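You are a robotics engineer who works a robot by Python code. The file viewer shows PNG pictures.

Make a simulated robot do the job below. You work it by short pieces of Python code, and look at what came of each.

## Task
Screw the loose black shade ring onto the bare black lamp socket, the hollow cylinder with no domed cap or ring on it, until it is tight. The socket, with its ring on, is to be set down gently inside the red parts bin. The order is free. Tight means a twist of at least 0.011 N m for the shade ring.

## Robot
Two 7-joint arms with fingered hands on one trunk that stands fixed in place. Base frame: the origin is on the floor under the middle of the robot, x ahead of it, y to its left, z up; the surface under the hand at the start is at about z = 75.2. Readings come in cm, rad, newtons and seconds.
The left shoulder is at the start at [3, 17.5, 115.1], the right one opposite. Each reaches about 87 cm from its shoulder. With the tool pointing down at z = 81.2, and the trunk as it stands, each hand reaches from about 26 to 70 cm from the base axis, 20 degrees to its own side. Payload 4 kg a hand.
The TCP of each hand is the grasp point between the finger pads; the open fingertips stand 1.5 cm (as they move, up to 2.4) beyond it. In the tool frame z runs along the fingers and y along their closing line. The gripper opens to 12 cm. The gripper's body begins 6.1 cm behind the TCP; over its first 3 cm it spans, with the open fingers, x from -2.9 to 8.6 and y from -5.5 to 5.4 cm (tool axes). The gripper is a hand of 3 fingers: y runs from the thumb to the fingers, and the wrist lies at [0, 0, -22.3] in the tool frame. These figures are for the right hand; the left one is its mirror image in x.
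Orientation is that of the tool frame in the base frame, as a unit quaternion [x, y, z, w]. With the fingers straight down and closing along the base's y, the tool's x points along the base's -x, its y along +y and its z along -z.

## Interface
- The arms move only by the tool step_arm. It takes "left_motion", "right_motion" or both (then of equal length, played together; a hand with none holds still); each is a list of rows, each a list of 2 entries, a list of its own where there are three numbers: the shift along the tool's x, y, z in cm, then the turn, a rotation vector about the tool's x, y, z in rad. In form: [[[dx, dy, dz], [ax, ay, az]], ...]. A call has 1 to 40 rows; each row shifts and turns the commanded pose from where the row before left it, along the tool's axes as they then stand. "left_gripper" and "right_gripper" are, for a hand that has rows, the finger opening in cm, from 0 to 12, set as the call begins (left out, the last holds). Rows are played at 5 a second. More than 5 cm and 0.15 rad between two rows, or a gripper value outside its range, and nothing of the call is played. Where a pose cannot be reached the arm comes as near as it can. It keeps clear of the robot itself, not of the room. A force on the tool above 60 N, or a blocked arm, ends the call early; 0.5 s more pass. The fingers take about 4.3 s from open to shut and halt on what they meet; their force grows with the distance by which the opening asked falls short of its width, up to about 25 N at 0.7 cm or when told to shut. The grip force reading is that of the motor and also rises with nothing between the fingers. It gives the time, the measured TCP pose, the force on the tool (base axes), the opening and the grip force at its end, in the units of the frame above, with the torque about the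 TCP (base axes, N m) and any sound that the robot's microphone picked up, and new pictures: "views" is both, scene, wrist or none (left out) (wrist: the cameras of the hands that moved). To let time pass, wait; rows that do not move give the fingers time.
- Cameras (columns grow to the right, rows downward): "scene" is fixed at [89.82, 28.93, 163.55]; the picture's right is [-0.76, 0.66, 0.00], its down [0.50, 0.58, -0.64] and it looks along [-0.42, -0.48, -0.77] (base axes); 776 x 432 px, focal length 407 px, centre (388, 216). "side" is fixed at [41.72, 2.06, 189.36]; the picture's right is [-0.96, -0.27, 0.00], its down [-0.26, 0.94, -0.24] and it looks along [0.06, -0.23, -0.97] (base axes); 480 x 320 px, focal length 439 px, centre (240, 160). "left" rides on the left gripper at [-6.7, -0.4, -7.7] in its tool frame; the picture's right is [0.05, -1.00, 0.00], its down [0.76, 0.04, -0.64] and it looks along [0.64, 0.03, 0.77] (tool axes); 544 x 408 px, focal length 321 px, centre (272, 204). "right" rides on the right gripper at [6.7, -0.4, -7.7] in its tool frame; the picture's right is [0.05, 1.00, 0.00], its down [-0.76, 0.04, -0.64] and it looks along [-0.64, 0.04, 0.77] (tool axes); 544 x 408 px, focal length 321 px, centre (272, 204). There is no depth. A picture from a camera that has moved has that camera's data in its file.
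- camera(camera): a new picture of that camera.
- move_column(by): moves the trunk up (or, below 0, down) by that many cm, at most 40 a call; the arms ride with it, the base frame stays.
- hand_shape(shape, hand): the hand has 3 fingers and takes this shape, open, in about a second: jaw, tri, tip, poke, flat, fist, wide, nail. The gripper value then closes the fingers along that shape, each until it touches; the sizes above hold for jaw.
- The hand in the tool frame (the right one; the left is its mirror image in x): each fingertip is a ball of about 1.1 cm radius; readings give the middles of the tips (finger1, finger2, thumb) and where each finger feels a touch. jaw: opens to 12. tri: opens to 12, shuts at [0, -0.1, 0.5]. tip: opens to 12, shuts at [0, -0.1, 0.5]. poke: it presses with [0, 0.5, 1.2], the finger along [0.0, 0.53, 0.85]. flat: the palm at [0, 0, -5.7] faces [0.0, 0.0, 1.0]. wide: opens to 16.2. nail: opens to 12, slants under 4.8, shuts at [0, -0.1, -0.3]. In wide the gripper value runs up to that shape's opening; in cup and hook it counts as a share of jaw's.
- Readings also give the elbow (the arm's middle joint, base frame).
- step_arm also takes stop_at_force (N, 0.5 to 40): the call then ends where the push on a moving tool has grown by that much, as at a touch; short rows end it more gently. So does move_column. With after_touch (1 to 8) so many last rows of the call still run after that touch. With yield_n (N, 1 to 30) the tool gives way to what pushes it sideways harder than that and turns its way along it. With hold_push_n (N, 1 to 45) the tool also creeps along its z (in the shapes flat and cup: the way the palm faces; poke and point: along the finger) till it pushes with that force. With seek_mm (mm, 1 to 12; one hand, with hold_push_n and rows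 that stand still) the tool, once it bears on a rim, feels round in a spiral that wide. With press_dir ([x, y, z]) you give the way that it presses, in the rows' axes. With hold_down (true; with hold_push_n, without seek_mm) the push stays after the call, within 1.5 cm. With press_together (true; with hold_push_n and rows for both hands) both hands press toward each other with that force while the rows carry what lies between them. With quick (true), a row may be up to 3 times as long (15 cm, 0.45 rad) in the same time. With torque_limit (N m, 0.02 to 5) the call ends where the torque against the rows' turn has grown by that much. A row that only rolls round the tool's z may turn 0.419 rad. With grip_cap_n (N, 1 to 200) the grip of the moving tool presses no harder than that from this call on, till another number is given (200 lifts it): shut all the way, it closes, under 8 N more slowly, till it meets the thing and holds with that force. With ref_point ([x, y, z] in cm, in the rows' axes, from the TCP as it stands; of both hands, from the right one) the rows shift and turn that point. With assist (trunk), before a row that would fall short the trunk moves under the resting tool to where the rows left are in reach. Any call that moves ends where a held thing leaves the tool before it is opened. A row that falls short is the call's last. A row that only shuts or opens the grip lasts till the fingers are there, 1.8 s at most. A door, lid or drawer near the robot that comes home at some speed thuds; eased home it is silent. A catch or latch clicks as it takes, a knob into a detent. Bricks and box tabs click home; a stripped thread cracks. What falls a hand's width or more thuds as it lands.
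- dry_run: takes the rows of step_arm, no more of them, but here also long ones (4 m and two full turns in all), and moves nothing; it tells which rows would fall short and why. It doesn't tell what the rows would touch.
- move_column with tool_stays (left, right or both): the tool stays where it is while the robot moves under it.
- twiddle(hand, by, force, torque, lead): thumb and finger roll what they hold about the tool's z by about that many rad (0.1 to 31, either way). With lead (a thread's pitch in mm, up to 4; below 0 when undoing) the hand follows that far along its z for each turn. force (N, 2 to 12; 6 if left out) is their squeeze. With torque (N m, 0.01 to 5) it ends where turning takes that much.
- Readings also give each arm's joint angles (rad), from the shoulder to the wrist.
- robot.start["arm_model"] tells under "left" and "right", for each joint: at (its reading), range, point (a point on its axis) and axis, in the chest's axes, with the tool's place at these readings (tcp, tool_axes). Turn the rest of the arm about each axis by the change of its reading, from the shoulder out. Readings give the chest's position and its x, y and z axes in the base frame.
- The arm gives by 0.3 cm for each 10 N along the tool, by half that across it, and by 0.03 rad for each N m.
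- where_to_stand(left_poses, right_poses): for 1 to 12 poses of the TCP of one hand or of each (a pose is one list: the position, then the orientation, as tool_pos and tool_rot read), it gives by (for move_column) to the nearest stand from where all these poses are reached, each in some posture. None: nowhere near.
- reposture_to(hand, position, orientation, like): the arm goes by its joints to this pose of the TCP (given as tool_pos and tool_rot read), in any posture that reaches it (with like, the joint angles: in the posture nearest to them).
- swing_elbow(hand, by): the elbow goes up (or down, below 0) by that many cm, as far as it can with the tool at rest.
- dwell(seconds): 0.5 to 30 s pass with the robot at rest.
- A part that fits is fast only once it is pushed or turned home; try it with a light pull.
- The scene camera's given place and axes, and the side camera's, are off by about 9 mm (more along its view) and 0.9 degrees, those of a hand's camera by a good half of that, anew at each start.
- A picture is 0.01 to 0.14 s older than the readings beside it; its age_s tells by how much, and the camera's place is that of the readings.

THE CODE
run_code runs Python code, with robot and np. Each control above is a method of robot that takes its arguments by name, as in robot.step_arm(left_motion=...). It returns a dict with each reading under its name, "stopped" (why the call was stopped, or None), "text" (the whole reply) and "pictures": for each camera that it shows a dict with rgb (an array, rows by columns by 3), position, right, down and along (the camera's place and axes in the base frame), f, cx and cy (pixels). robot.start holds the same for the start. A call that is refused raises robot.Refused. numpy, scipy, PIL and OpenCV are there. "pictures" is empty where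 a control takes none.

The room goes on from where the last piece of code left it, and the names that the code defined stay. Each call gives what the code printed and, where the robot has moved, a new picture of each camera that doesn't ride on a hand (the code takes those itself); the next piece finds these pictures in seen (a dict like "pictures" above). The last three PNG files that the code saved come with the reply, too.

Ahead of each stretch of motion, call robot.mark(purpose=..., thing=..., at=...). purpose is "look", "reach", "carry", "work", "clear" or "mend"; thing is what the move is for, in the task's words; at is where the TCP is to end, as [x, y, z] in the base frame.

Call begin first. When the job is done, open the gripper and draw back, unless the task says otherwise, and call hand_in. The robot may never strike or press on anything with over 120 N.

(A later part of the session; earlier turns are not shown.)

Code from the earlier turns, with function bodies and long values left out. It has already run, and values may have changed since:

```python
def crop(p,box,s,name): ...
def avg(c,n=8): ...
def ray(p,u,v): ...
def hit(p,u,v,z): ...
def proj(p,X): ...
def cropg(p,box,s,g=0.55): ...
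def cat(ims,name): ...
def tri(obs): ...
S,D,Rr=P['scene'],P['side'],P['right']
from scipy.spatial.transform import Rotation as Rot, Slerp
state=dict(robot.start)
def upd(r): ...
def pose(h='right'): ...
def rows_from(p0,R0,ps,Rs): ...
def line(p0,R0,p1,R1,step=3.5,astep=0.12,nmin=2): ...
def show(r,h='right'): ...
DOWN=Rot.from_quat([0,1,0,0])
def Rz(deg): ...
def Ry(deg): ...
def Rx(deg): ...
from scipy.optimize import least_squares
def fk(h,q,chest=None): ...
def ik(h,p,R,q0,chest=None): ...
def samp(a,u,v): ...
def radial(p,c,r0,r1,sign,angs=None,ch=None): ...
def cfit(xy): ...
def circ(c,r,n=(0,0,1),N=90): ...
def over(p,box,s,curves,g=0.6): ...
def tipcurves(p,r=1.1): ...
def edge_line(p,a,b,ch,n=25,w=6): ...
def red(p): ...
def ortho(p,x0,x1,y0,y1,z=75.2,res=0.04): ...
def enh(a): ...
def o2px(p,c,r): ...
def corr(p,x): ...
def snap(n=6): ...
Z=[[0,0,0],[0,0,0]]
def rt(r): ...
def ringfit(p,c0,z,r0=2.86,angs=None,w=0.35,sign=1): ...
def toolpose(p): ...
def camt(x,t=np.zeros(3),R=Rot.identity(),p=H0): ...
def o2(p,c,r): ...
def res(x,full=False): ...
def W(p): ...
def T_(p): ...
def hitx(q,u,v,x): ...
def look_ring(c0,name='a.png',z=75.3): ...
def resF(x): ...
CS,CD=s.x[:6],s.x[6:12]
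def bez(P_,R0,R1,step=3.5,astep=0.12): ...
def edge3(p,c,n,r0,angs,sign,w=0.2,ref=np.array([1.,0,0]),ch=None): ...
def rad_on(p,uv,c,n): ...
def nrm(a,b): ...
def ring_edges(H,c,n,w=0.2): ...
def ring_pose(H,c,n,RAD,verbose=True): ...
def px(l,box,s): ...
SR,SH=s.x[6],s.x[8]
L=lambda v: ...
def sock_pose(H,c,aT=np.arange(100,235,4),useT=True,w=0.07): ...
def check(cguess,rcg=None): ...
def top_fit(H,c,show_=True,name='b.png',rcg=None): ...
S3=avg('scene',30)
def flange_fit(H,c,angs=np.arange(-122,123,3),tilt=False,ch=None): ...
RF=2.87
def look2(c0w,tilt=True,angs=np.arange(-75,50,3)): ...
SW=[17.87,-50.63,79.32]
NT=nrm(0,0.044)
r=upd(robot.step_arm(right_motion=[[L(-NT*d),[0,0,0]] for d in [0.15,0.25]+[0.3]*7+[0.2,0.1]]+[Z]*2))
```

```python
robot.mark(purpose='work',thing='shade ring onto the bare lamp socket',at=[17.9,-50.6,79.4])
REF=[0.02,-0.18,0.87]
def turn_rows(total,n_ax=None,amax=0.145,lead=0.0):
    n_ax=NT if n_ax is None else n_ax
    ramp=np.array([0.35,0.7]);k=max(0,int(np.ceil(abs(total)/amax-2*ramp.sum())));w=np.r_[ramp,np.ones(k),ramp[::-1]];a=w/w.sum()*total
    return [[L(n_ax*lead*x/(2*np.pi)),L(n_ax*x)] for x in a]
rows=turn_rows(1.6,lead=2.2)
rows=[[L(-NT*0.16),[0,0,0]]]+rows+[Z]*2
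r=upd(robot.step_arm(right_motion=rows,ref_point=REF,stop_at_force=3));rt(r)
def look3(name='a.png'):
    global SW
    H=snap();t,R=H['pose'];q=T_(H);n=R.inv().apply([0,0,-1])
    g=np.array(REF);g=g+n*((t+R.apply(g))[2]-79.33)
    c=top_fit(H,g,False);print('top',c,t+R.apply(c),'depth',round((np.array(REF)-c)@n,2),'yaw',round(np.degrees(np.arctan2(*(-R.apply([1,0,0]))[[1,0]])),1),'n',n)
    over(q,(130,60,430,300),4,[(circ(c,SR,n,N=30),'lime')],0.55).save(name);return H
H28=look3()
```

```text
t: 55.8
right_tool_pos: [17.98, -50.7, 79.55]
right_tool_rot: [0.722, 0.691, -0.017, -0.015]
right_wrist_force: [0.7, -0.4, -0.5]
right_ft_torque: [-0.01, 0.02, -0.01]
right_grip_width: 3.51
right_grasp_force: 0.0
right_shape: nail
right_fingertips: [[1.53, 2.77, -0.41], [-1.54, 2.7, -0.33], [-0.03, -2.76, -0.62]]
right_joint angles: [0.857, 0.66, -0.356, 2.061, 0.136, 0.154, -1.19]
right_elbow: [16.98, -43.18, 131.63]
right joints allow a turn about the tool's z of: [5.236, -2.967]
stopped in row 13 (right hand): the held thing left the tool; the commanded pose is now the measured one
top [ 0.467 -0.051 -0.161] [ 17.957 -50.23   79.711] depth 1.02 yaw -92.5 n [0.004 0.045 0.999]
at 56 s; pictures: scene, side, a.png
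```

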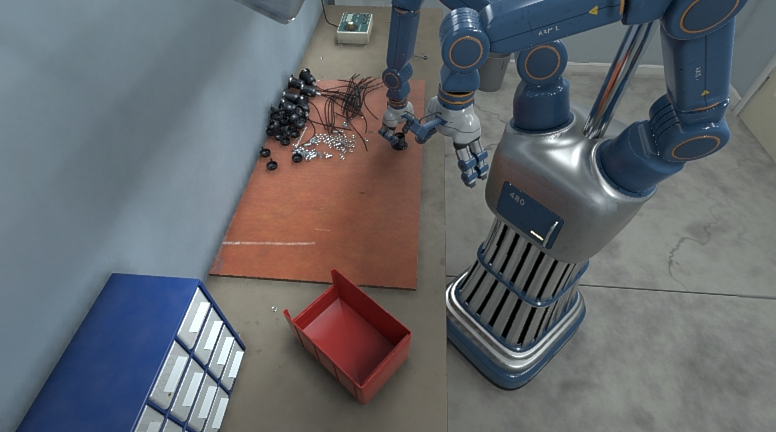

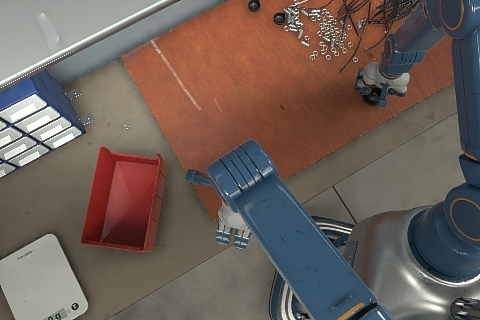

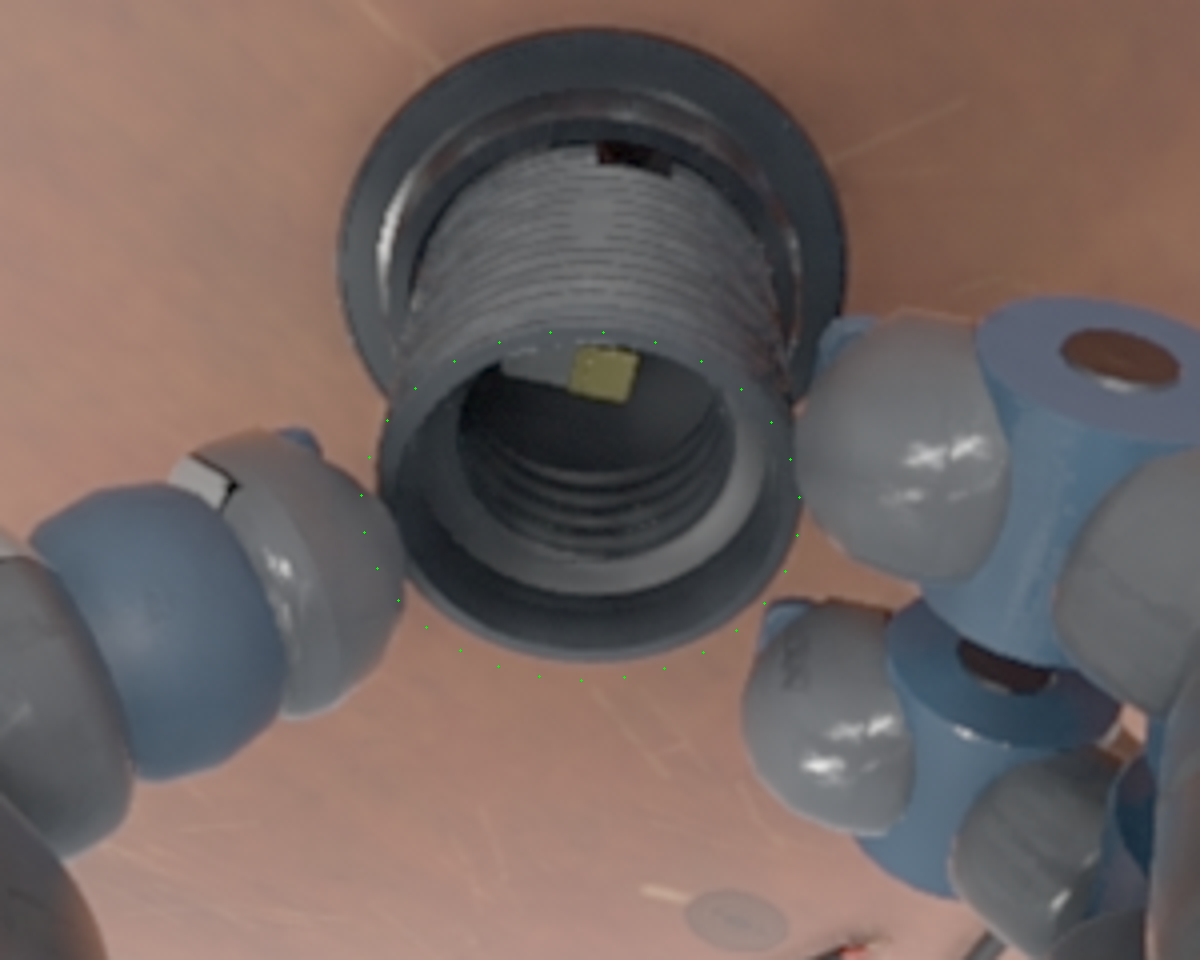

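```python
H28=snap(12);cropg(H28,(0,0,544,408),2,0.6).save('a.png')
D4=avg('side',20);cropg(D4,(240,0,440,130),6,0.6).save('b.png')
t,R=H28['pose']
c=top_fit(H28,[0.35,-0.05,0.2],False);print(c,t+R.apply(c));SW=t+R.apply(c)
a,b,e_,E=flange_fit(H28,c+NT*4.1,tilt=True);print(t+R.apply(a),R.apply(b),e_)
cropg(H28,(210,60,350,170),8,0.45).save('c.png')
Sc=corr(S3,CS)
for uv in [(305,73),(313,82),(291,81),(302,84),(302,88),(315,91)]: print(uv,hit(Sc,*uv,77.5),proj(W(H28),hit(Sc,*uv,77.5)))
```

```text
[0.426 0.05  0.124] [ 18.043 -50.277  79.422]
[ 17.982 -50.388  75.173] [-0.004 -0.013 -1.   ] 0.002724647413216541
(305, 73) [  18.95  -106.437   77.5  ] [273.734 475.313]
(313, 82) [ 20.214 -98.794  77.5  ] [284.074 463.273]
(291, 81) [  26.332 -105.106   77.5  ] [323.435 475.527]
(302, 84) [  24.238 -100.438   77.5  ] [312.401 467.44 ]
(302, 88) [ 25.763 -98.072  77.5  ] [325.412 463.758]
(315, 91) [ 23.14  -93.056  77.5  ] [309.329 452.974]
at 56 s; pictures: a.png, b.png, c.png
```

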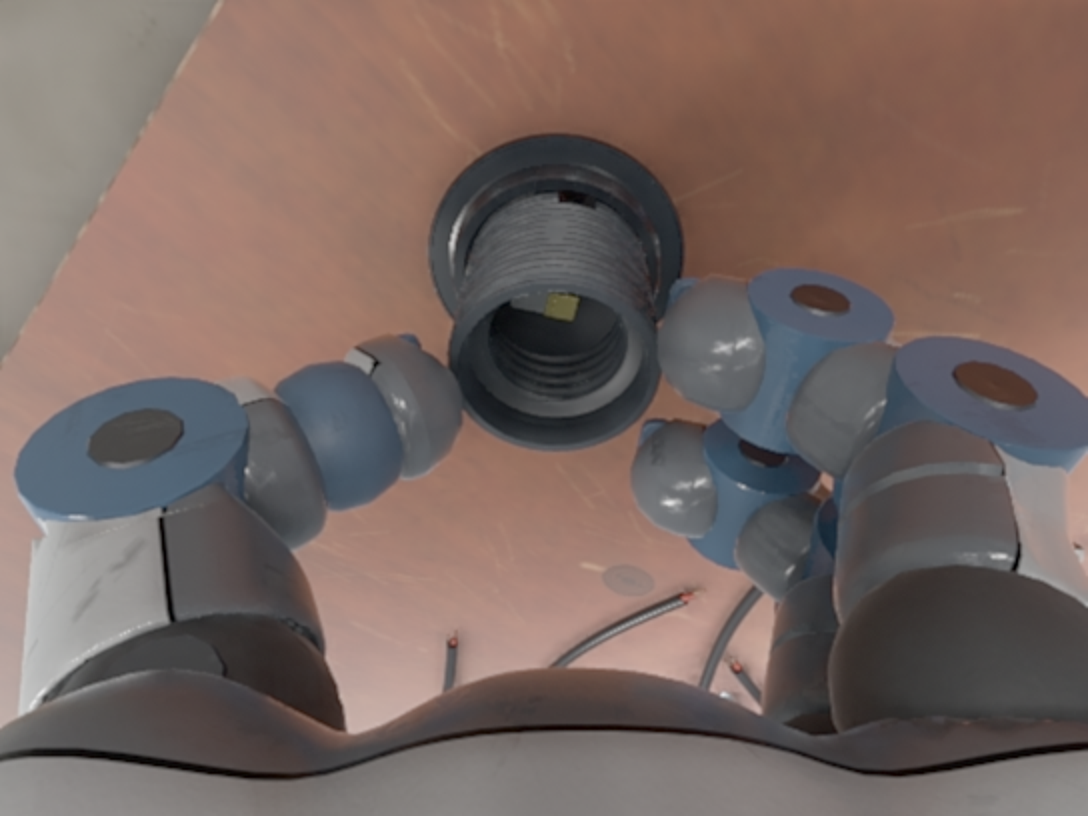

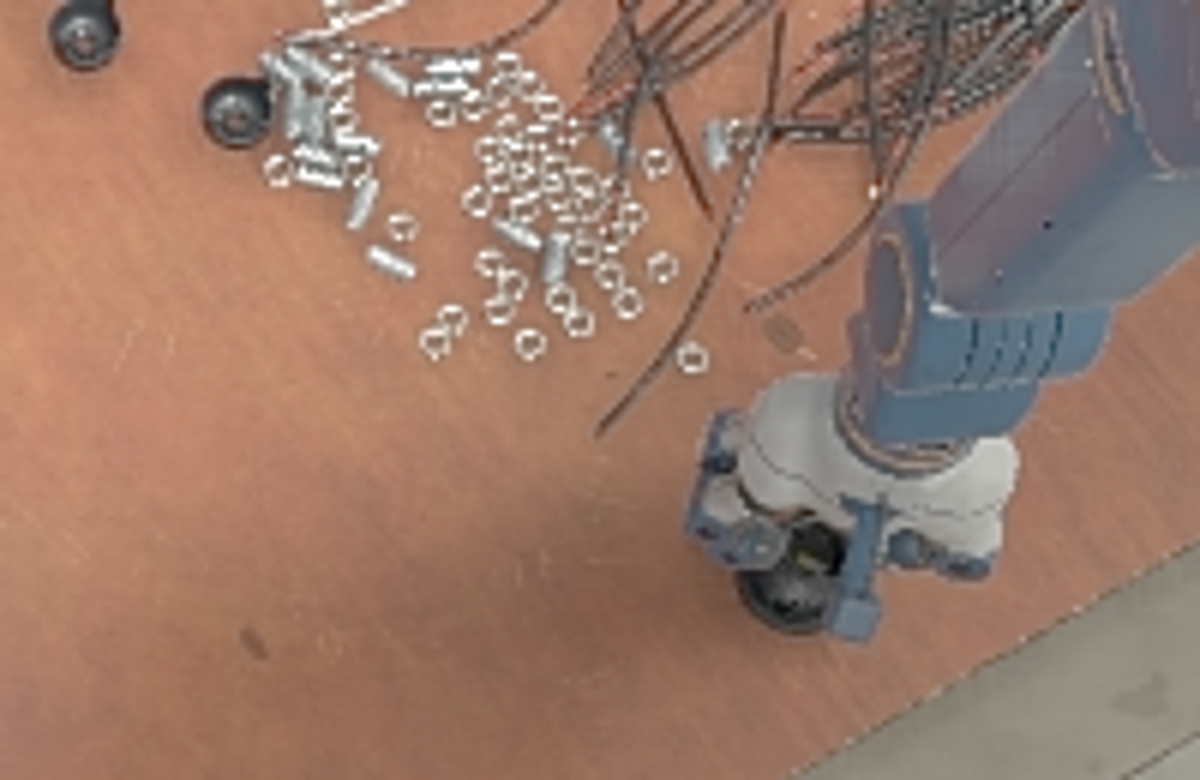

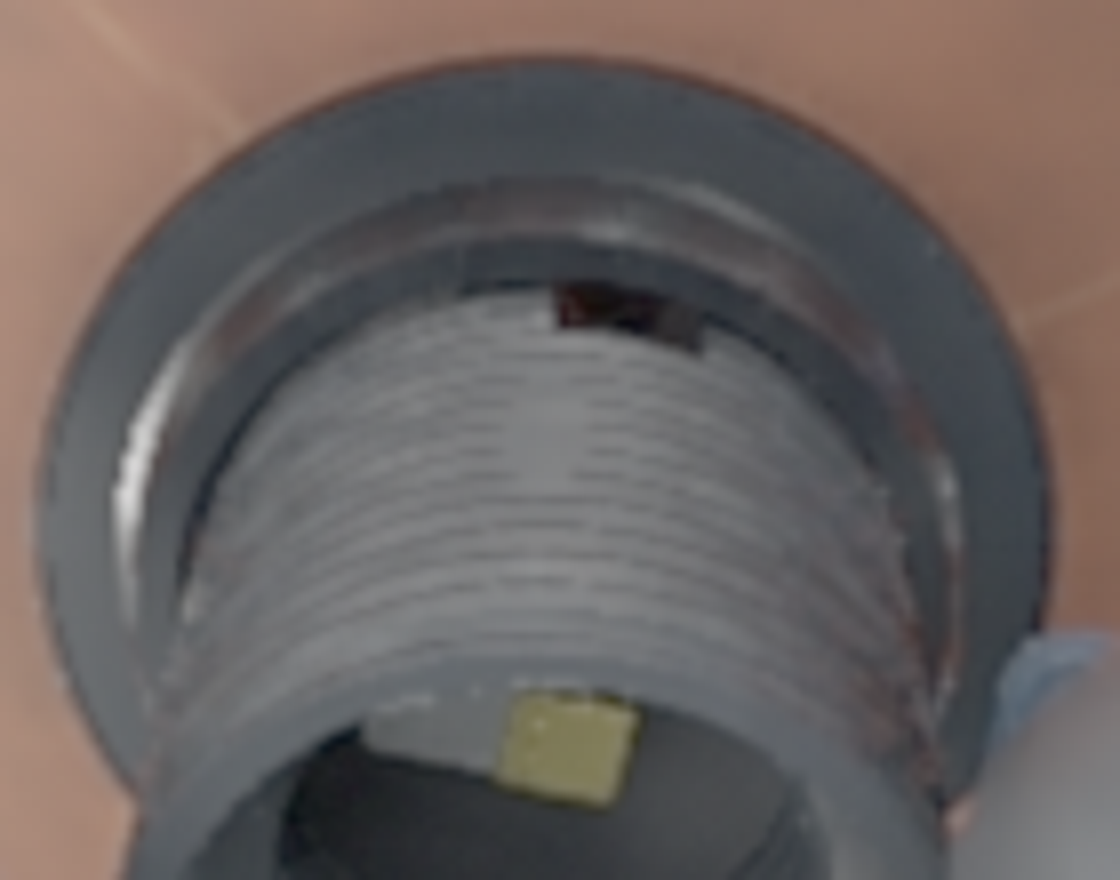

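```python
Dc=corr(D,CD)
print('mat',[hit(Sc,*uv,75.2).round(1) for uv in [(416,288),(209.5,274),(425,80)]],'table edge',[hit(Sc,*uv,74.5).round(1) for uv in [(446,120),(447,425)]])
def frame(z,x):
    z=np.array(z,float);z/=np.linalg.norm(z);x=np.array(x,float);x-=z*(x@z);x/=np.linalg.norm(x);return Rot.from_matrix(np.stack([x,np.cross(z,x),z],1))
def track(h,q,poses,n=12):
    p,R=fk(h,q)[:2];out=[]
    for p1,R1 in poses:
        rv=(R.inv()*R1).as_rotvec();em=0
        for s_ in np.linspace(0,1,n)[1:]:
            q,e=ik(h,p+(np.array(p1)-p)*s_,R*Rot.from_rotvec(rv*s_),q);em=max(em,e)
        p,R=np.array(p1,float),R1;out.append((q.round(2),round(em,2),round(np.linalg.norm(rv),2),fk(h,q)[2][3].round(0)))
    return out
qr=np.array(state['right_joint angles']);ql=np.array(state['left_joint angles'])
for yaw in (-92,-45,0):
    Rq=Rz(yaw)*DOWN;Rh=Rx(90)*Rq
    print('R',yaw,Rh.apply([1,0,0]).round(2),track('right',qr,[([46,-20,78.3],Rq),([42,-1,100],Rh)]))
for yaw in (-90,-45,0,45,90):
    Rq=Rz(yaw)*DOWN;Rh=Rx(-90)*Rq
    print('L',yaw,'cam',Rh.apply([-1,0,0]).round(2),track('left',ql,[([42,8,100],Rh),([46,-20,80],Rq)]))
```

```text
mat [array([51.6, -6.2, 75.2]), array([ 89.2, -44.1,  75.2]), array([-16.5, -73.6,  75.2])] table edge [array([ -4.6, -50.2,  74.5]), array([68.2, 20.8, 74.5])]
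R -92 [0.03 0.   1.  ] [(array([-0.28,  1.12, -0.58,  1.8 ,  0.53,  0.34, -0.47]), np.float64(0.0), np.float64(0.05), array([ 34., -15., 129.])), (array([ 0.49,  0.97,  0.28,  1.94,  1.07,  1.11, -1.19]), np.float64(0.0), np.float64(1.57), array([ 29., -35., 126.]))]
R -45 [-0.71  0.    0.71] [(array([-0.19,  1.07, -0.46,  1.8 ,  0.16,  0.3 , -0.98]), np.float64(0.0), np.float64(0.83), array([ 34., -18., 129.])), (array([ 0.79,  1.1 ,  0.65,  1.94,  0.75,  0.87, -1.79]), np.float64(0.0), np.float64(1.57), array([ 26., -41., 120.]))]
R 0 [-1.  0.  0.] [(array([-0.09,  1.04, -0.34,  1.8 , -0.21,  0.3 , -1.45]), np.float64(0.0), np.float64(1.61), array([ 33., -21., 129.])), (array([ 0.98,  1.27,  0.91,  1.94,  0.37,  0.73, -2.26]), np.float64(0.0), np.float64(1.57), array([ 24., -44., 114.]))]
L -90 cam [ 0. -0.  1.] [(array([ 1.3 ,  1.63,  1.33,  1.88, -0.41,  0.94, -0.01]), np.float64(0.0), np.float64(2.1), array([ 15.,  46., 102.])), (array([-0.47,  1.51,  0.28,  1.09, -0.78,  0.9 ,  1.12]), np.float64(0.0), np.float64(1.57), array([ 32.,   2., 119.]))]
L -45 cam [ 0.71 -0.    0.71] [(array([1.08, 1.19, 0.89, 1.88, 0.34, 0.92, 0.12]), np.float64(0.0), np.float64(1.72), array([ 20.,  46., 116.])), (array([-0.83,  1.53, -0.38,  1.09,  0.18,  0.79,  1.4 ]), np.float64(0.0), np.float64(1.57), array([ 27.,  -5., 121.]))]
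L 0 cam [1. 0. 0.] [(array([0.77, 0.97, 0.45, 1.88, 0.79, 1.13, 0.53]), np.float64(0.0), np.float64(1.57), array([ 25.,  41., 124.])), (array([-0.94,  1.59, -0.61,  1.09,  0.53,  0.83,  2.01]), np.float64(0.0), np.float64(1.57), array([ 24.,  -8., 121.]))]
L 45 cam [ 0.71  0.   -0.71] [(array([0.59, 0.92, 0.21, 1.88, 0.95, 1.26, 1.2 ]), np.float64(0.0), np.float64(1.72), array([ 27.,  38., 126.])), (array([-0.98,  1.62, -0.68,  1.1 ,  0.64,  0.86,  2.74]), np.float64(0.0), np.float64(1.57), array([ 23.,  -9., 120.]))]
L 90 cam [ 0.  0. -1.] [(array([0.44, 0.91, 0.03, 1.88, 1.05, 1.37, 1.91]), np.float64(0.0), np.float64(2.09), array([ 29.,  35., 128.])), (array([-1.26,  1.91, -1.28,  1.33,  1.57,  1.16,  3.  ]), np.float64(4.05), np.float64(1.57), array([ 16., -13., 113.]))]
at 56 s; pictures: none, as the robot has not moved
```

```python
RQ=Rz(-90)*DOWN
sw=np.array([18.02,-50.34,79.33])
tgt=sw-RQ.apply([0,0.13,-1.15])
robot.mark(purpose='mend',thing='bare black lamp socket, to turn it over',at=L(tgt))
p0,R0=pose()
r=upd(robot.step_arm(right_motion=bez([p0,np.r_[tgt[:2],p0[2]],tgt],R0,RQ,step=0.55),right_gripper=4.5));rt(r)
H29=snap();c=top_fit(H29,[0,0.13,-1.15],False);print(c)
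if np.linalg.norm(c[:2]-[0,0.13])<0.3:
    r=upd(robot.step_arm(right_motion=[Z],right_gripper=0,grip_cap_n=8));rt(r)
    H29=snap();c=top_fit(H29,c,False);print(c)
over(T_(H29),(100,60,460,330),3,[(circ(c,SR,N=30),'lime')],0.55).save('a.png')
```

```text
t: 57.4
right_tool_pos: [18.06, -50.41, 78.25]
right_tool_rot: [0.709, 0.705, -0.002, -0.002]
right_wrist_force: [0.8, 0.2, -0.1]
right_ft_torque: [-0.04, 0.0, 0.03]
right_grip_width: 4.49
right_grasp_force: 0.1
right_shape: nail
right_fingertips: [[1.49, 3.29, -0.29], [-1.54, 3.29, -0.29], [0.02, -3.46, -0.53]]
right_joint angles: [0.96, 0.675, -0.258, 2.066, 0.117, 0.096, -1.248]
right_elbow: [15.83, -44.13, 130.63]
right joints allow a turn about the tool's z of: [5.411, -2.967]
[ 0.002  0.097 -1.121]
t: 58.6
right_tool_pos: [18.04, -50.41, 78.25]
right_tool_rot: [0.709, 0.705, -0.002, -0.002]
right_wrist_force: [0.4, -0.2, -0.1]
right_mean force: [0.19, 0.03, 0.45]
right_ft_torque: [-0.01, 0.01, -0.02]
right_grip_width: 3.05
right_grasp_force: 5.9
right_shape: nail
right_fingertips: [[1.54, 2.57, -0.3], [-1.54, 2.45, -0.25], [0.03, -2.65, -0.47]]
right_touch: [[0.88, 1.85, 0.19], [-0.86, 1.66, 0.13], [-0.02, -1.68, -0.5]]
right_joint angles: [0.96, 0.675, -0.258, 2.068, 0.117, 0.096, -1.248]
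right_elbow: [15.59, -44.33, 130.52]
right joints allow a turn about the tool's z of: [5.411, -2.967]
[ 0.038  0.208 -1.211]
at 59 s; pictures: scene, side, a.png
```

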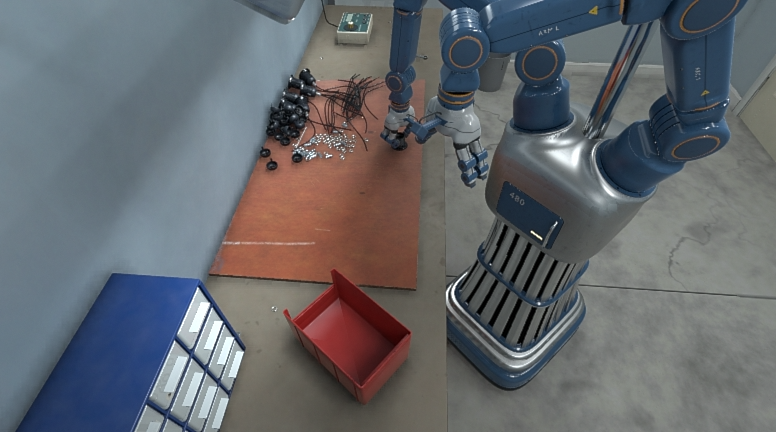

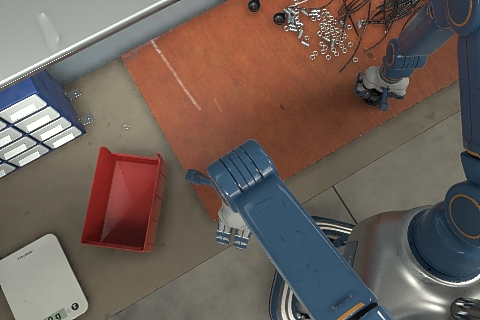

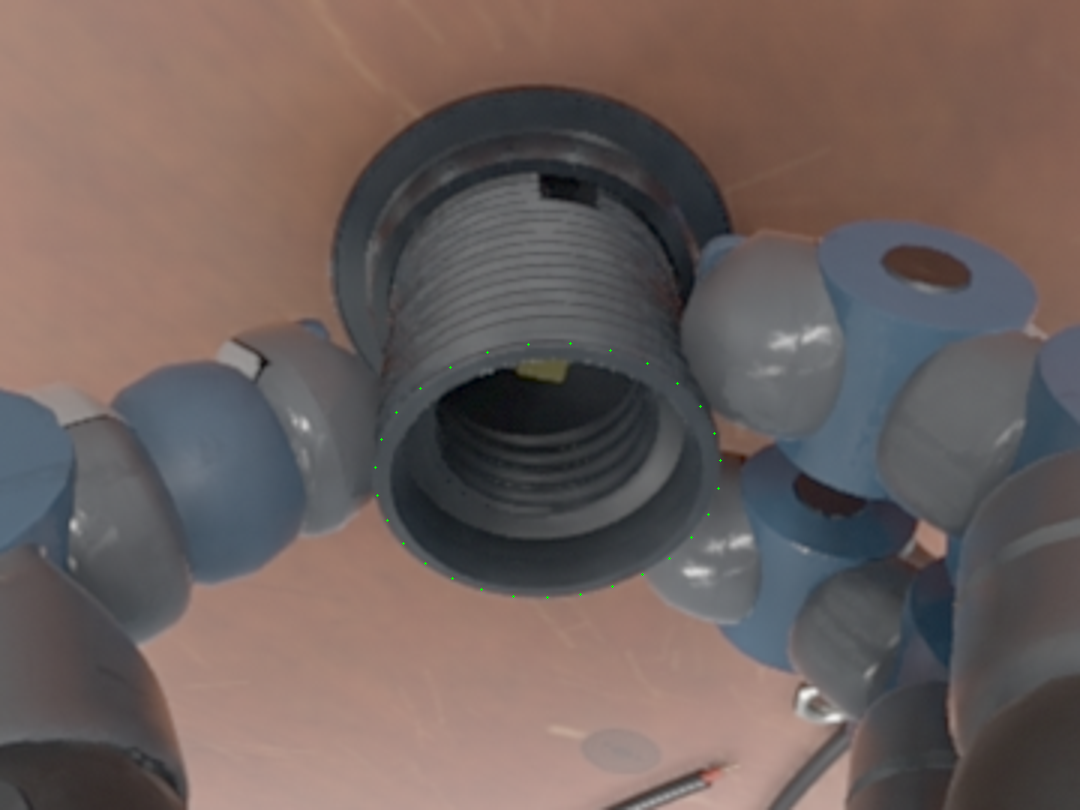

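```python
def rows_n(P_,R0,R1,n,prof=None):
    from math import comb
    P_=np.array(P_,float);k=len(P_)-1;u=np.linspace(0,1,400)
    C=sum(comb(k,i)*np.outer((1-u)**(k-i)*u**i,P_[i]) for i in range(k+1));Ls=np.r_[0,np.cumsum(np.linalg.norm(np.diff(C,axis=0),axis=1))]
    t=np.arange(1,n+1)/n;s_=3*t**2-2*t**3;rv=(R0.inv()*R1).as_rotvec()
    ps=[np.array([np.interp(x*Ls[-1],Ls,C[:,j]) for j in range(3)]) for x in s_]
    sr=s_ if prof is None else prof(t)
    return rows_from(P_[0],R0,ps,[R0*Rot.from_rotvec(rv*x) for x in sr])
Q=np.array([47,-19.5])
p0,R0=pose();pl,Rl=pose('left')
RHL=Rx(-90)*DOWN;RHR=Rx(90)*RQ
p1=p0+[0,0,0.22];p2=np.r_[Q,p1[2]]
rr=rows_from(p0,R0,[p1],[R0])+rows_n([p1,p2],R0,R0,20)
ll=rows_n([pl,[42,11,101]],Rl,RHL,17)+[Z]*4
d=robot.dry_run(right_motion=rr,left_motion=ll)['text'];print(d)
if d.startswith('every'):
    robot.mark(purpose='mend',thing='lamp socket and shade ring, into reach of both hands',at=L(p2))
    r=upd(robot.step_arm(right_motion=rr,left_motion=ll,left_gripper=6.5));print(r['text'])
    H30=snap();cropg(H30,(0,0,544,408),2,0.6).save('a.png')
```

```text
every row is in reach
left fingertips at the last pose, as now bent (base frame): [[43.4, 10.6, 93.9], [40.4, 10.6, 93.9], [41.9, 10.7, 108.2]]
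right fingertips at the last pose, as now bent (base frame): [[49.3, -17.8, 78.9], [49.2, -20.8, 78.9], [44.0, -19.3, 79.1]]
t: 63.1
left_tool_pos: [41.97, 11.07, 100.81]
left_tool_rot: [-0.002, 0.708, -0.706, -0.001]
left_wrist_force: [-0.2, -0.7, 0.6]
left_ft_torque: [-0.04, 0.0, 0.01]
left_grip_width: 6.47
left_grasp_force: 0.1
left_shape: jaw
left_fingertips: [[-1.48, 4.27, 0.5], [1.54, 4.32, 0.5], [0.04, -4.38, 0.34]]
left_joint angles: [0.759, 0.915, 0.374, 1.848, 0.803, 1.234, 0.536]
left_elbow: [24.62, 40.71, 125.48]
right_tool_pos: [46.83, -19.35, 78.5]
right_tool_rot: [0.709, 0.706, 0.001, 0.002]
right_wrist_force: [0.0, 0.3, -0.4]
right_ft_torque: [0.03, -0.04, 0.0]
right_grip_width: 2.96
right_grasp_force: 5.5
right_shape: nail
right_fingertips: [[1.54, 2.57, -0.3], [-1.59, 2.54, -0.34], [-0.01, -2.73, -0.37]]
right_touch: [[0.85, 1.79, 0.31], [-0.99, 1.68, 0.29], [0.02, -1.71, -0.32]]
right_joint angles: [-0.312, 1.14, -0.613, 1.775, 0.581, 0.368, -0.522]
right_elbow: [33.47, -14.29, 128.47]
left joints allow a turn about the tool's z of: [4.887, -2.618]
right joints allow a turn about the tool's z of: [4.014, -3.84]
trunk travel left (down, up): [-21.3, 32.7]
chest position: [0.12, -0.05, 115.05]
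chest axes: [[1.0, -0.0001, -0.0005], [0.0001, 1.0, 0.0], [0.0005, 0.0, 1.0]]
at 63 s; pictures: scene, side, a.png
```

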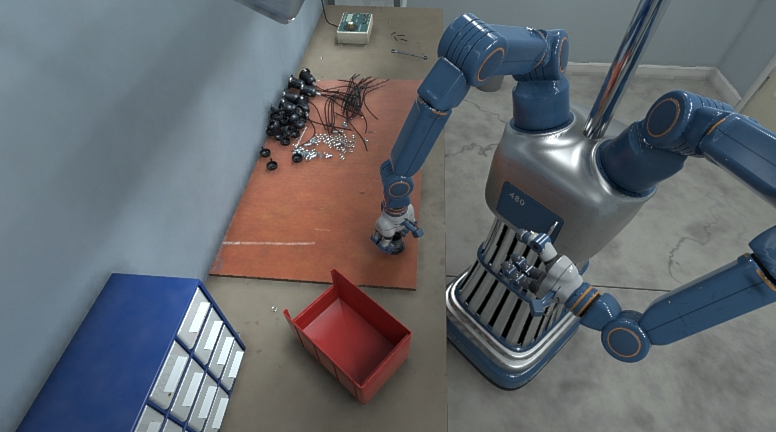

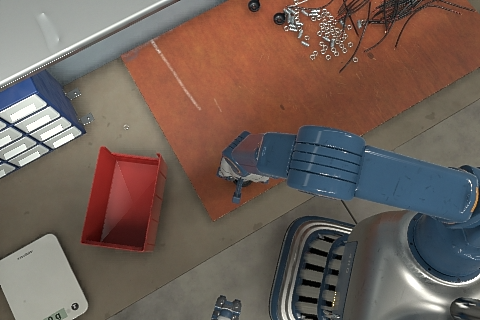

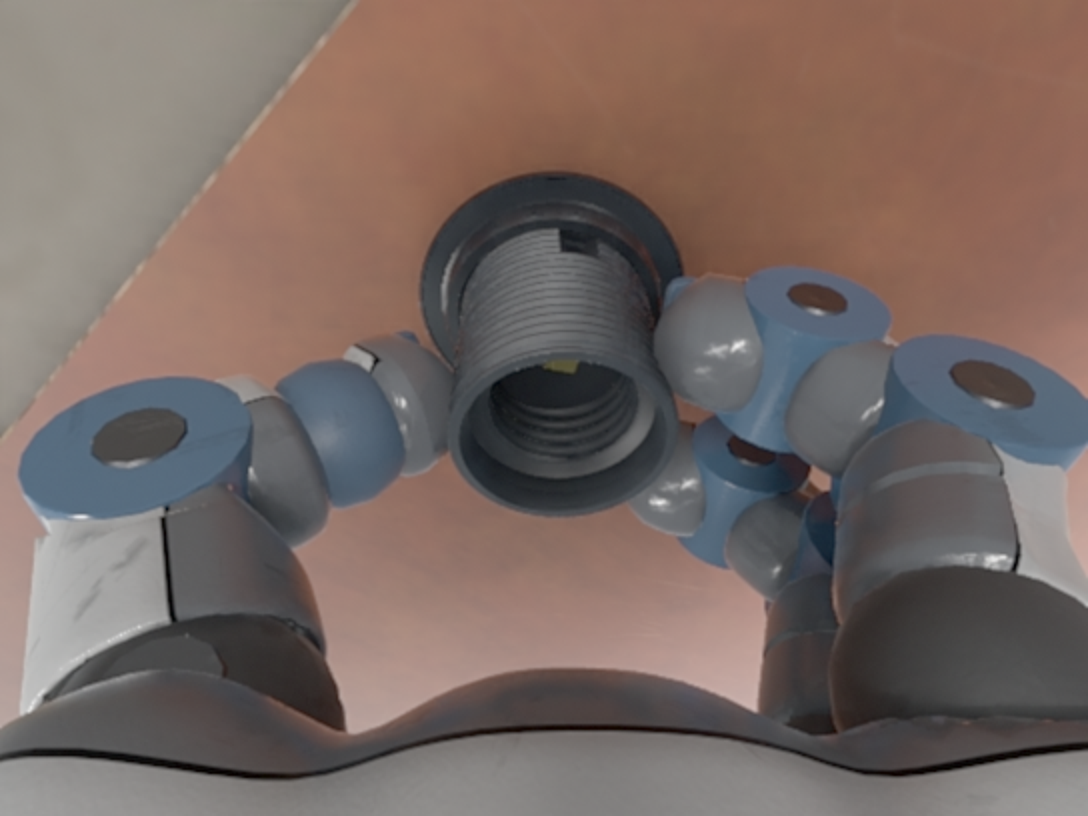

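```python
HP=np.array([42,1.0,101])
robot.mark(purpose='carry',thing='bare black lamp socket, to the other hand',at=L(HP))
r=upd(robot.step_arm(right_motion=[[[0,0,-d],[0,0,0]] for d in (0.3,0.7,1.3,1.5,1.0)]));rt(r)
H31=snap();t,R=H31['pose']
a,b,e_,E=flange_fit(H31,R.inv().apply([47.05,-19.4,75.2]-t),np.arange(-110,111,3),False);RW=t+R.apply(a);print(RW,e_)
over(T_(H31),(100,0,460,300),3,[(circ(a,RF,b),'red')],0.55).save('a.png')
if abs(RW[2]-75.2)<0.35 and e_<0.02:
    p0,R0=pose()
    rr=bez([p0,p0+[-1,1,12],HP+[0,-9,0],HP],R0,RHR,step=4,astep=0.135)
    d=robot.dry_run(right_motion=rr)['text'];print(d)
    if d.startswith('every'):
        r=upd(robot.step_arm(right_motion=rr));print(r['text'])
        def snapL(n=6):
            p=avg('left',n);p['pose']=pose('left');p['tips']=np.array(state['left_fingertips']);p['cam']='left';p['rpose']=pose();return p
        G1=snapL();H32=snap()
        cropg(G1,(0,0,544,408),2,0.6).save('b.png');cropg(H32,(0,0,544,408),2,0.6).save('c.png')
```

```text
t: 64.5
right_tool_pos: [46.6, -19.27, 83.41]
right_tool_rot: [0.709, 0.706, 0.001, 0.002]
right_wrist_force: [-0.5, 0.5, -1.7]
right_ft_torque: [0.03, 0.0, 0.0]
right_grip_width: 2.96
right_grasp_force: 5.6
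right_shape: nail
right_fingertips: [[1.63, 2.61, -0.33], [-1.46, 2.5, -0.33], [-0.01, -2.73, -0.37]]
right_touch: [[1.03, 1.77, 0.25], [-0.87, 1.64, 0.31], [0.04, -1.63, -0.37]]
right_joint angles: [-0.398, 1.035, -0.679, 1.84, 0.541, 0.436, -0.487]
right_elbow: [31.47, -13.57, 132.28]
right joints allow a turn about the tool's z of: [4.014, -3.84]
[ 46.869 -19.311  75.145] 0.00468843758666182
every row is in reach
right fingertips at the last pose, as now bent (base frame): [[44.7, 0.7, 102.6], [44.5, 0.7, 99.5], [39.3, 0.5, 101.0]]
t: 68.7
left_tool_pos: [41.95, 11.07, 100.83]
left_tool_rot: [-0.001, 0.708, -0.706, 0.0]
left_wrist_force: [0.5, 0.3, -0.3]
left_ft_torque: [0.01, 0.02, -0.01]
left_grip_width: 6.47
left_grasp_force: 0.2
left_shape: jaw
left_fingertips: [[-1.48, 4.27, 0.5], [1.54, 4.32, 0.5], [0.04, -4.38, 0.34]]
left_joint angles: [0.759, 0.915, 0.374, 1.848, 0.803, 1.234, 0.538]
left_elbow: [24.67, 41.01, 125.42]
right_tool_pos: [42.13, 0.85, 100.98]
right_tool_rot: [-0.5, -0.498, -0.497, 0.504]
right_wrist_force: [-0.3, 0.4, -0.2]
right_ft_torque: [-0.02, -0.02, 0.0]
right_grip_width: 3.02
right_grasp_force: 5.5
right_shape: nail
right_fingertips: [[1.41, 2.57, -0.43], [-1.46, 2.5, -0.33], [-0.03, -2.75, -0.52]]
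right_touch: [[0.84, 1.77, 0.32], [-0.84, 1.64, 0.32], [-0.01, -1.69, -0.51]]
right_joint angles: [0.258, 0.941, 0.056, 1.95, 1.243, 1.25, -1.292]
right_elbow: [31.31, -29.81, 128.32]
right joints allow a turn about the tool's z of: [4.363, -3.491]
trunk travel left (down, up): [-21.3, 32.7]
chest position: [0.09, -0.05, 115.06]
chest axes: [[1.0, 0.0, -0.0003], [0.0, 1.0, 0.0], [0.0003, 0.0, 1.0]]
at 69 s; pictures: scene, side, a.png, b.png, c.png
```

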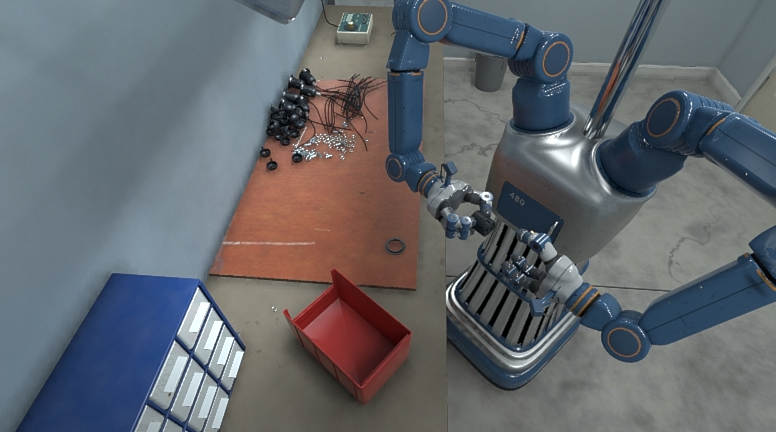

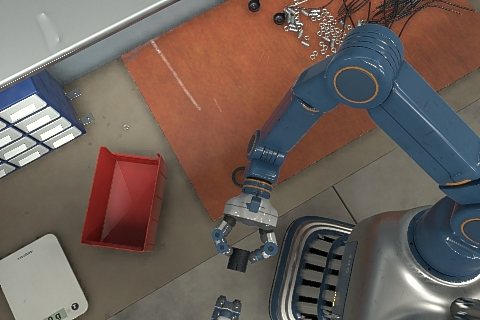

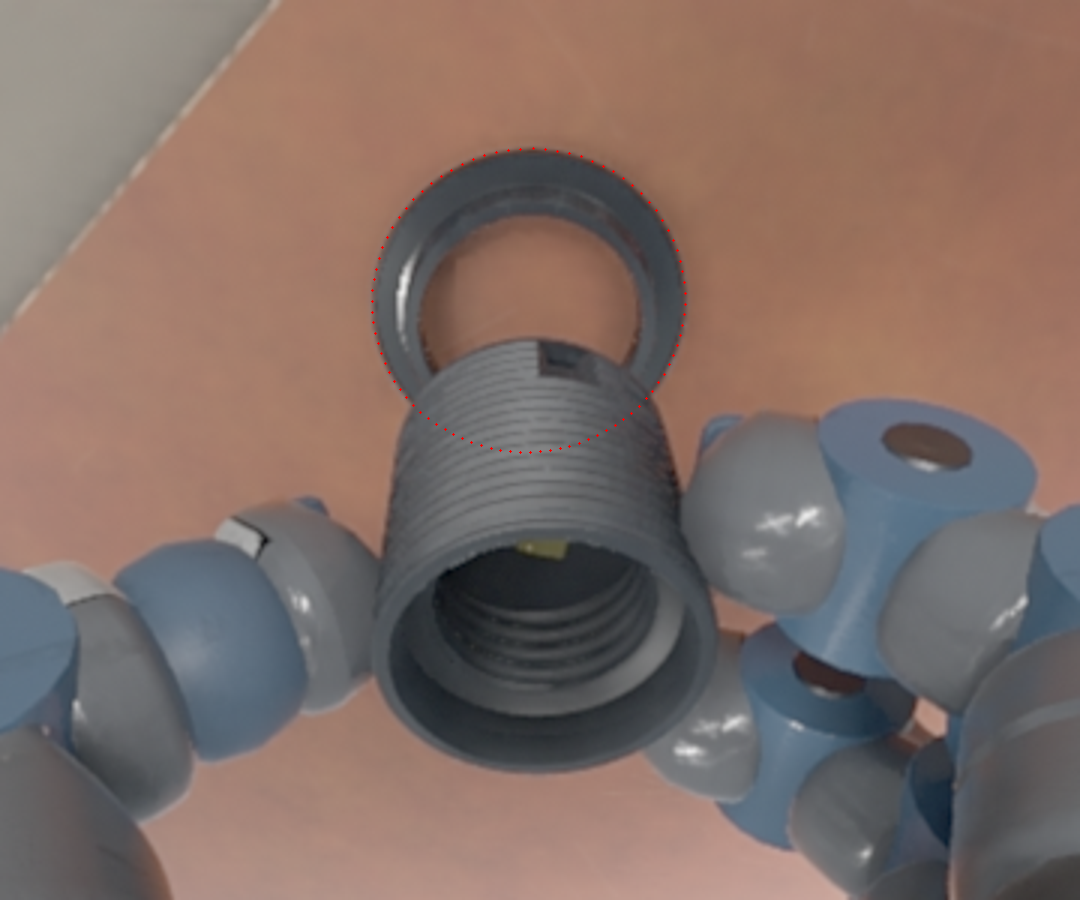

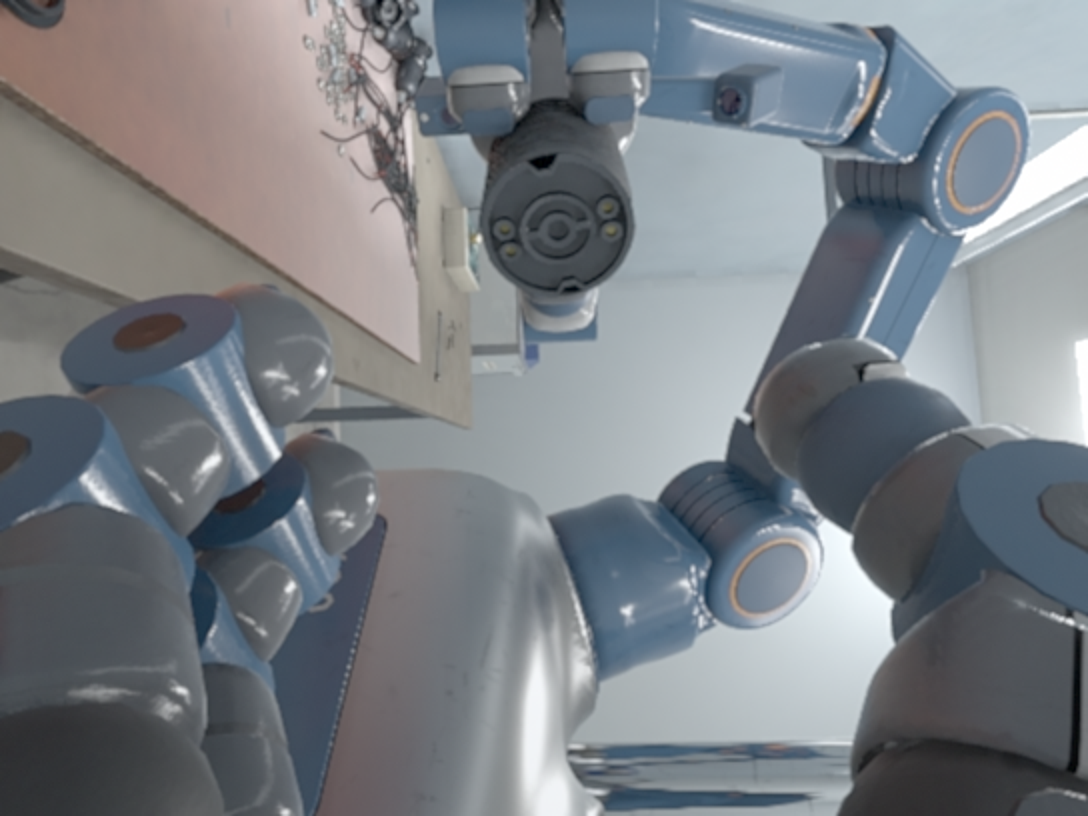

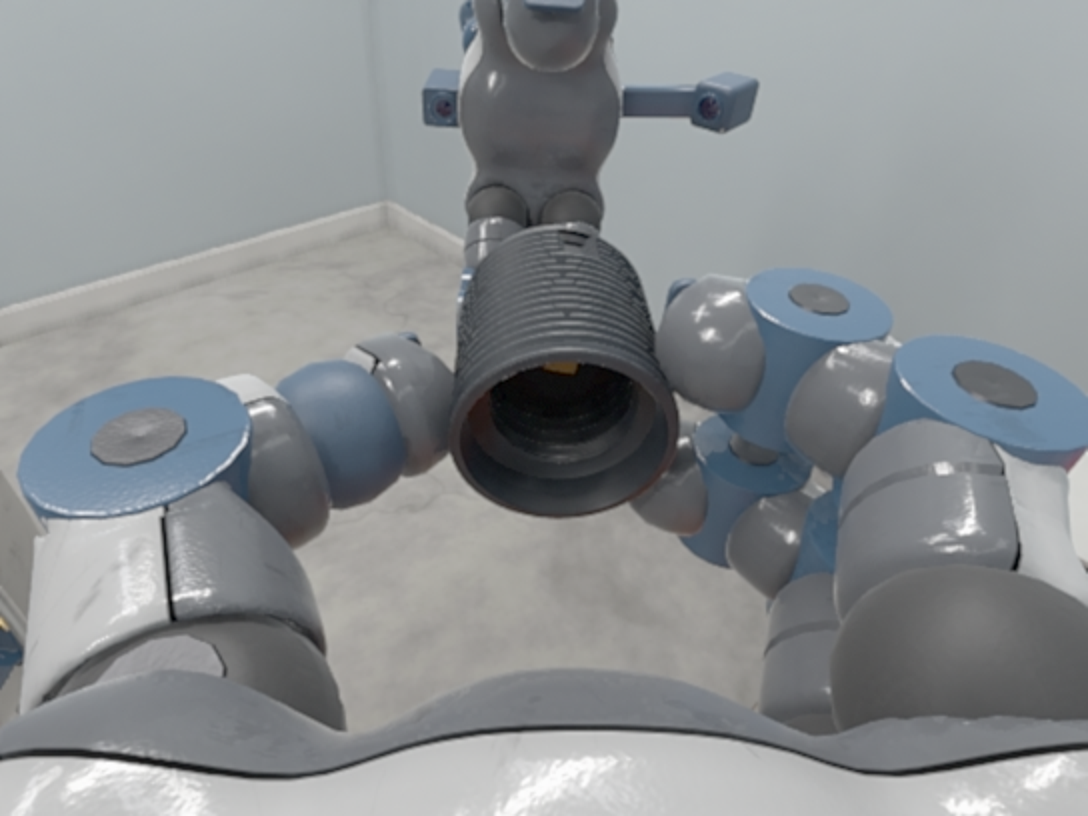

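```python
G1=snapL(20)
cat([cropg(G1,(160,0,230,60),12,0.6),cropg(G1,(230,40,330,160),6,0.6)],'a.png')
cat([cropg(G1,(90,130,210,290),5,0.6),cropg(G1,(360,160,470,270),5,0.6)],'b.png')
# socket in right tool
q=T_(H31);lum=H31['fl'][...,0]
c=np.array([0.03,0.25,-1.15]);n=nrm(0,-0.02)
for w in (0.2,0.1):
    eB=edge3(q,c+n*SH,n,1.88,np.r_[np.arange(-70,-4,4),np.arange(35,70,4)],1,w,ch=lum)
    eT=edge3(q,c,n,1.88,np.arange(150,250,4),1,w,ch=lum)
    eI=edge3(q,c,n,1.656,np.r_[np.arange(-60,-12,4),np.arange(14,60,4)],1,w,ch=H31['fl'].mean(2))
    f=lambda x:np.r_[rad_on(q,eB,x[:3]+nrm(*x[3:])*SH,nrm(*x[3:]))-SR,rad_on(q,eT,x[:3],nrm(*x[3:]))-SR,rad_on(q,eI,x[:3],nrm(*x[3:]))-1.656]
    s=least_squares(f,np.r_[c,n[:2]],loss='cauchy',f_scale=0.015);c,n=s.x[:3],nrm(*s.x[3:])
print(c,n,np.median(np.abs(s.fun)));scR,snR=c,n
t,R=pose();foot=t+R.apply(c+n*SH);ax=R.apply(n);print(foot,ax)
tl,Rl=pose('left');print('foot in left',Rl.inv().apply(foot-tl),Rl.inv().apply(-ax))
over(G1,(0,0,544,408),2,[(circ(foot,SR,ax),'red'),(circ([46.87,-19.31,75.25],RF),'lime')]+tipcurves(G1),0.6).save('c.png')
```

```text
[ 0.044  0.175 -1.198] [ 0.017 -0.007  1.   ] 0.005290216405007708
[ 42.261   3.757 101.101] [-0.012  1.     0.02 ]
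foot in left [-0.3   -0.292  7.313] [-0.011  0.017  1.   ]
at 69 s; pictures: a.png, b.png, c.png
```

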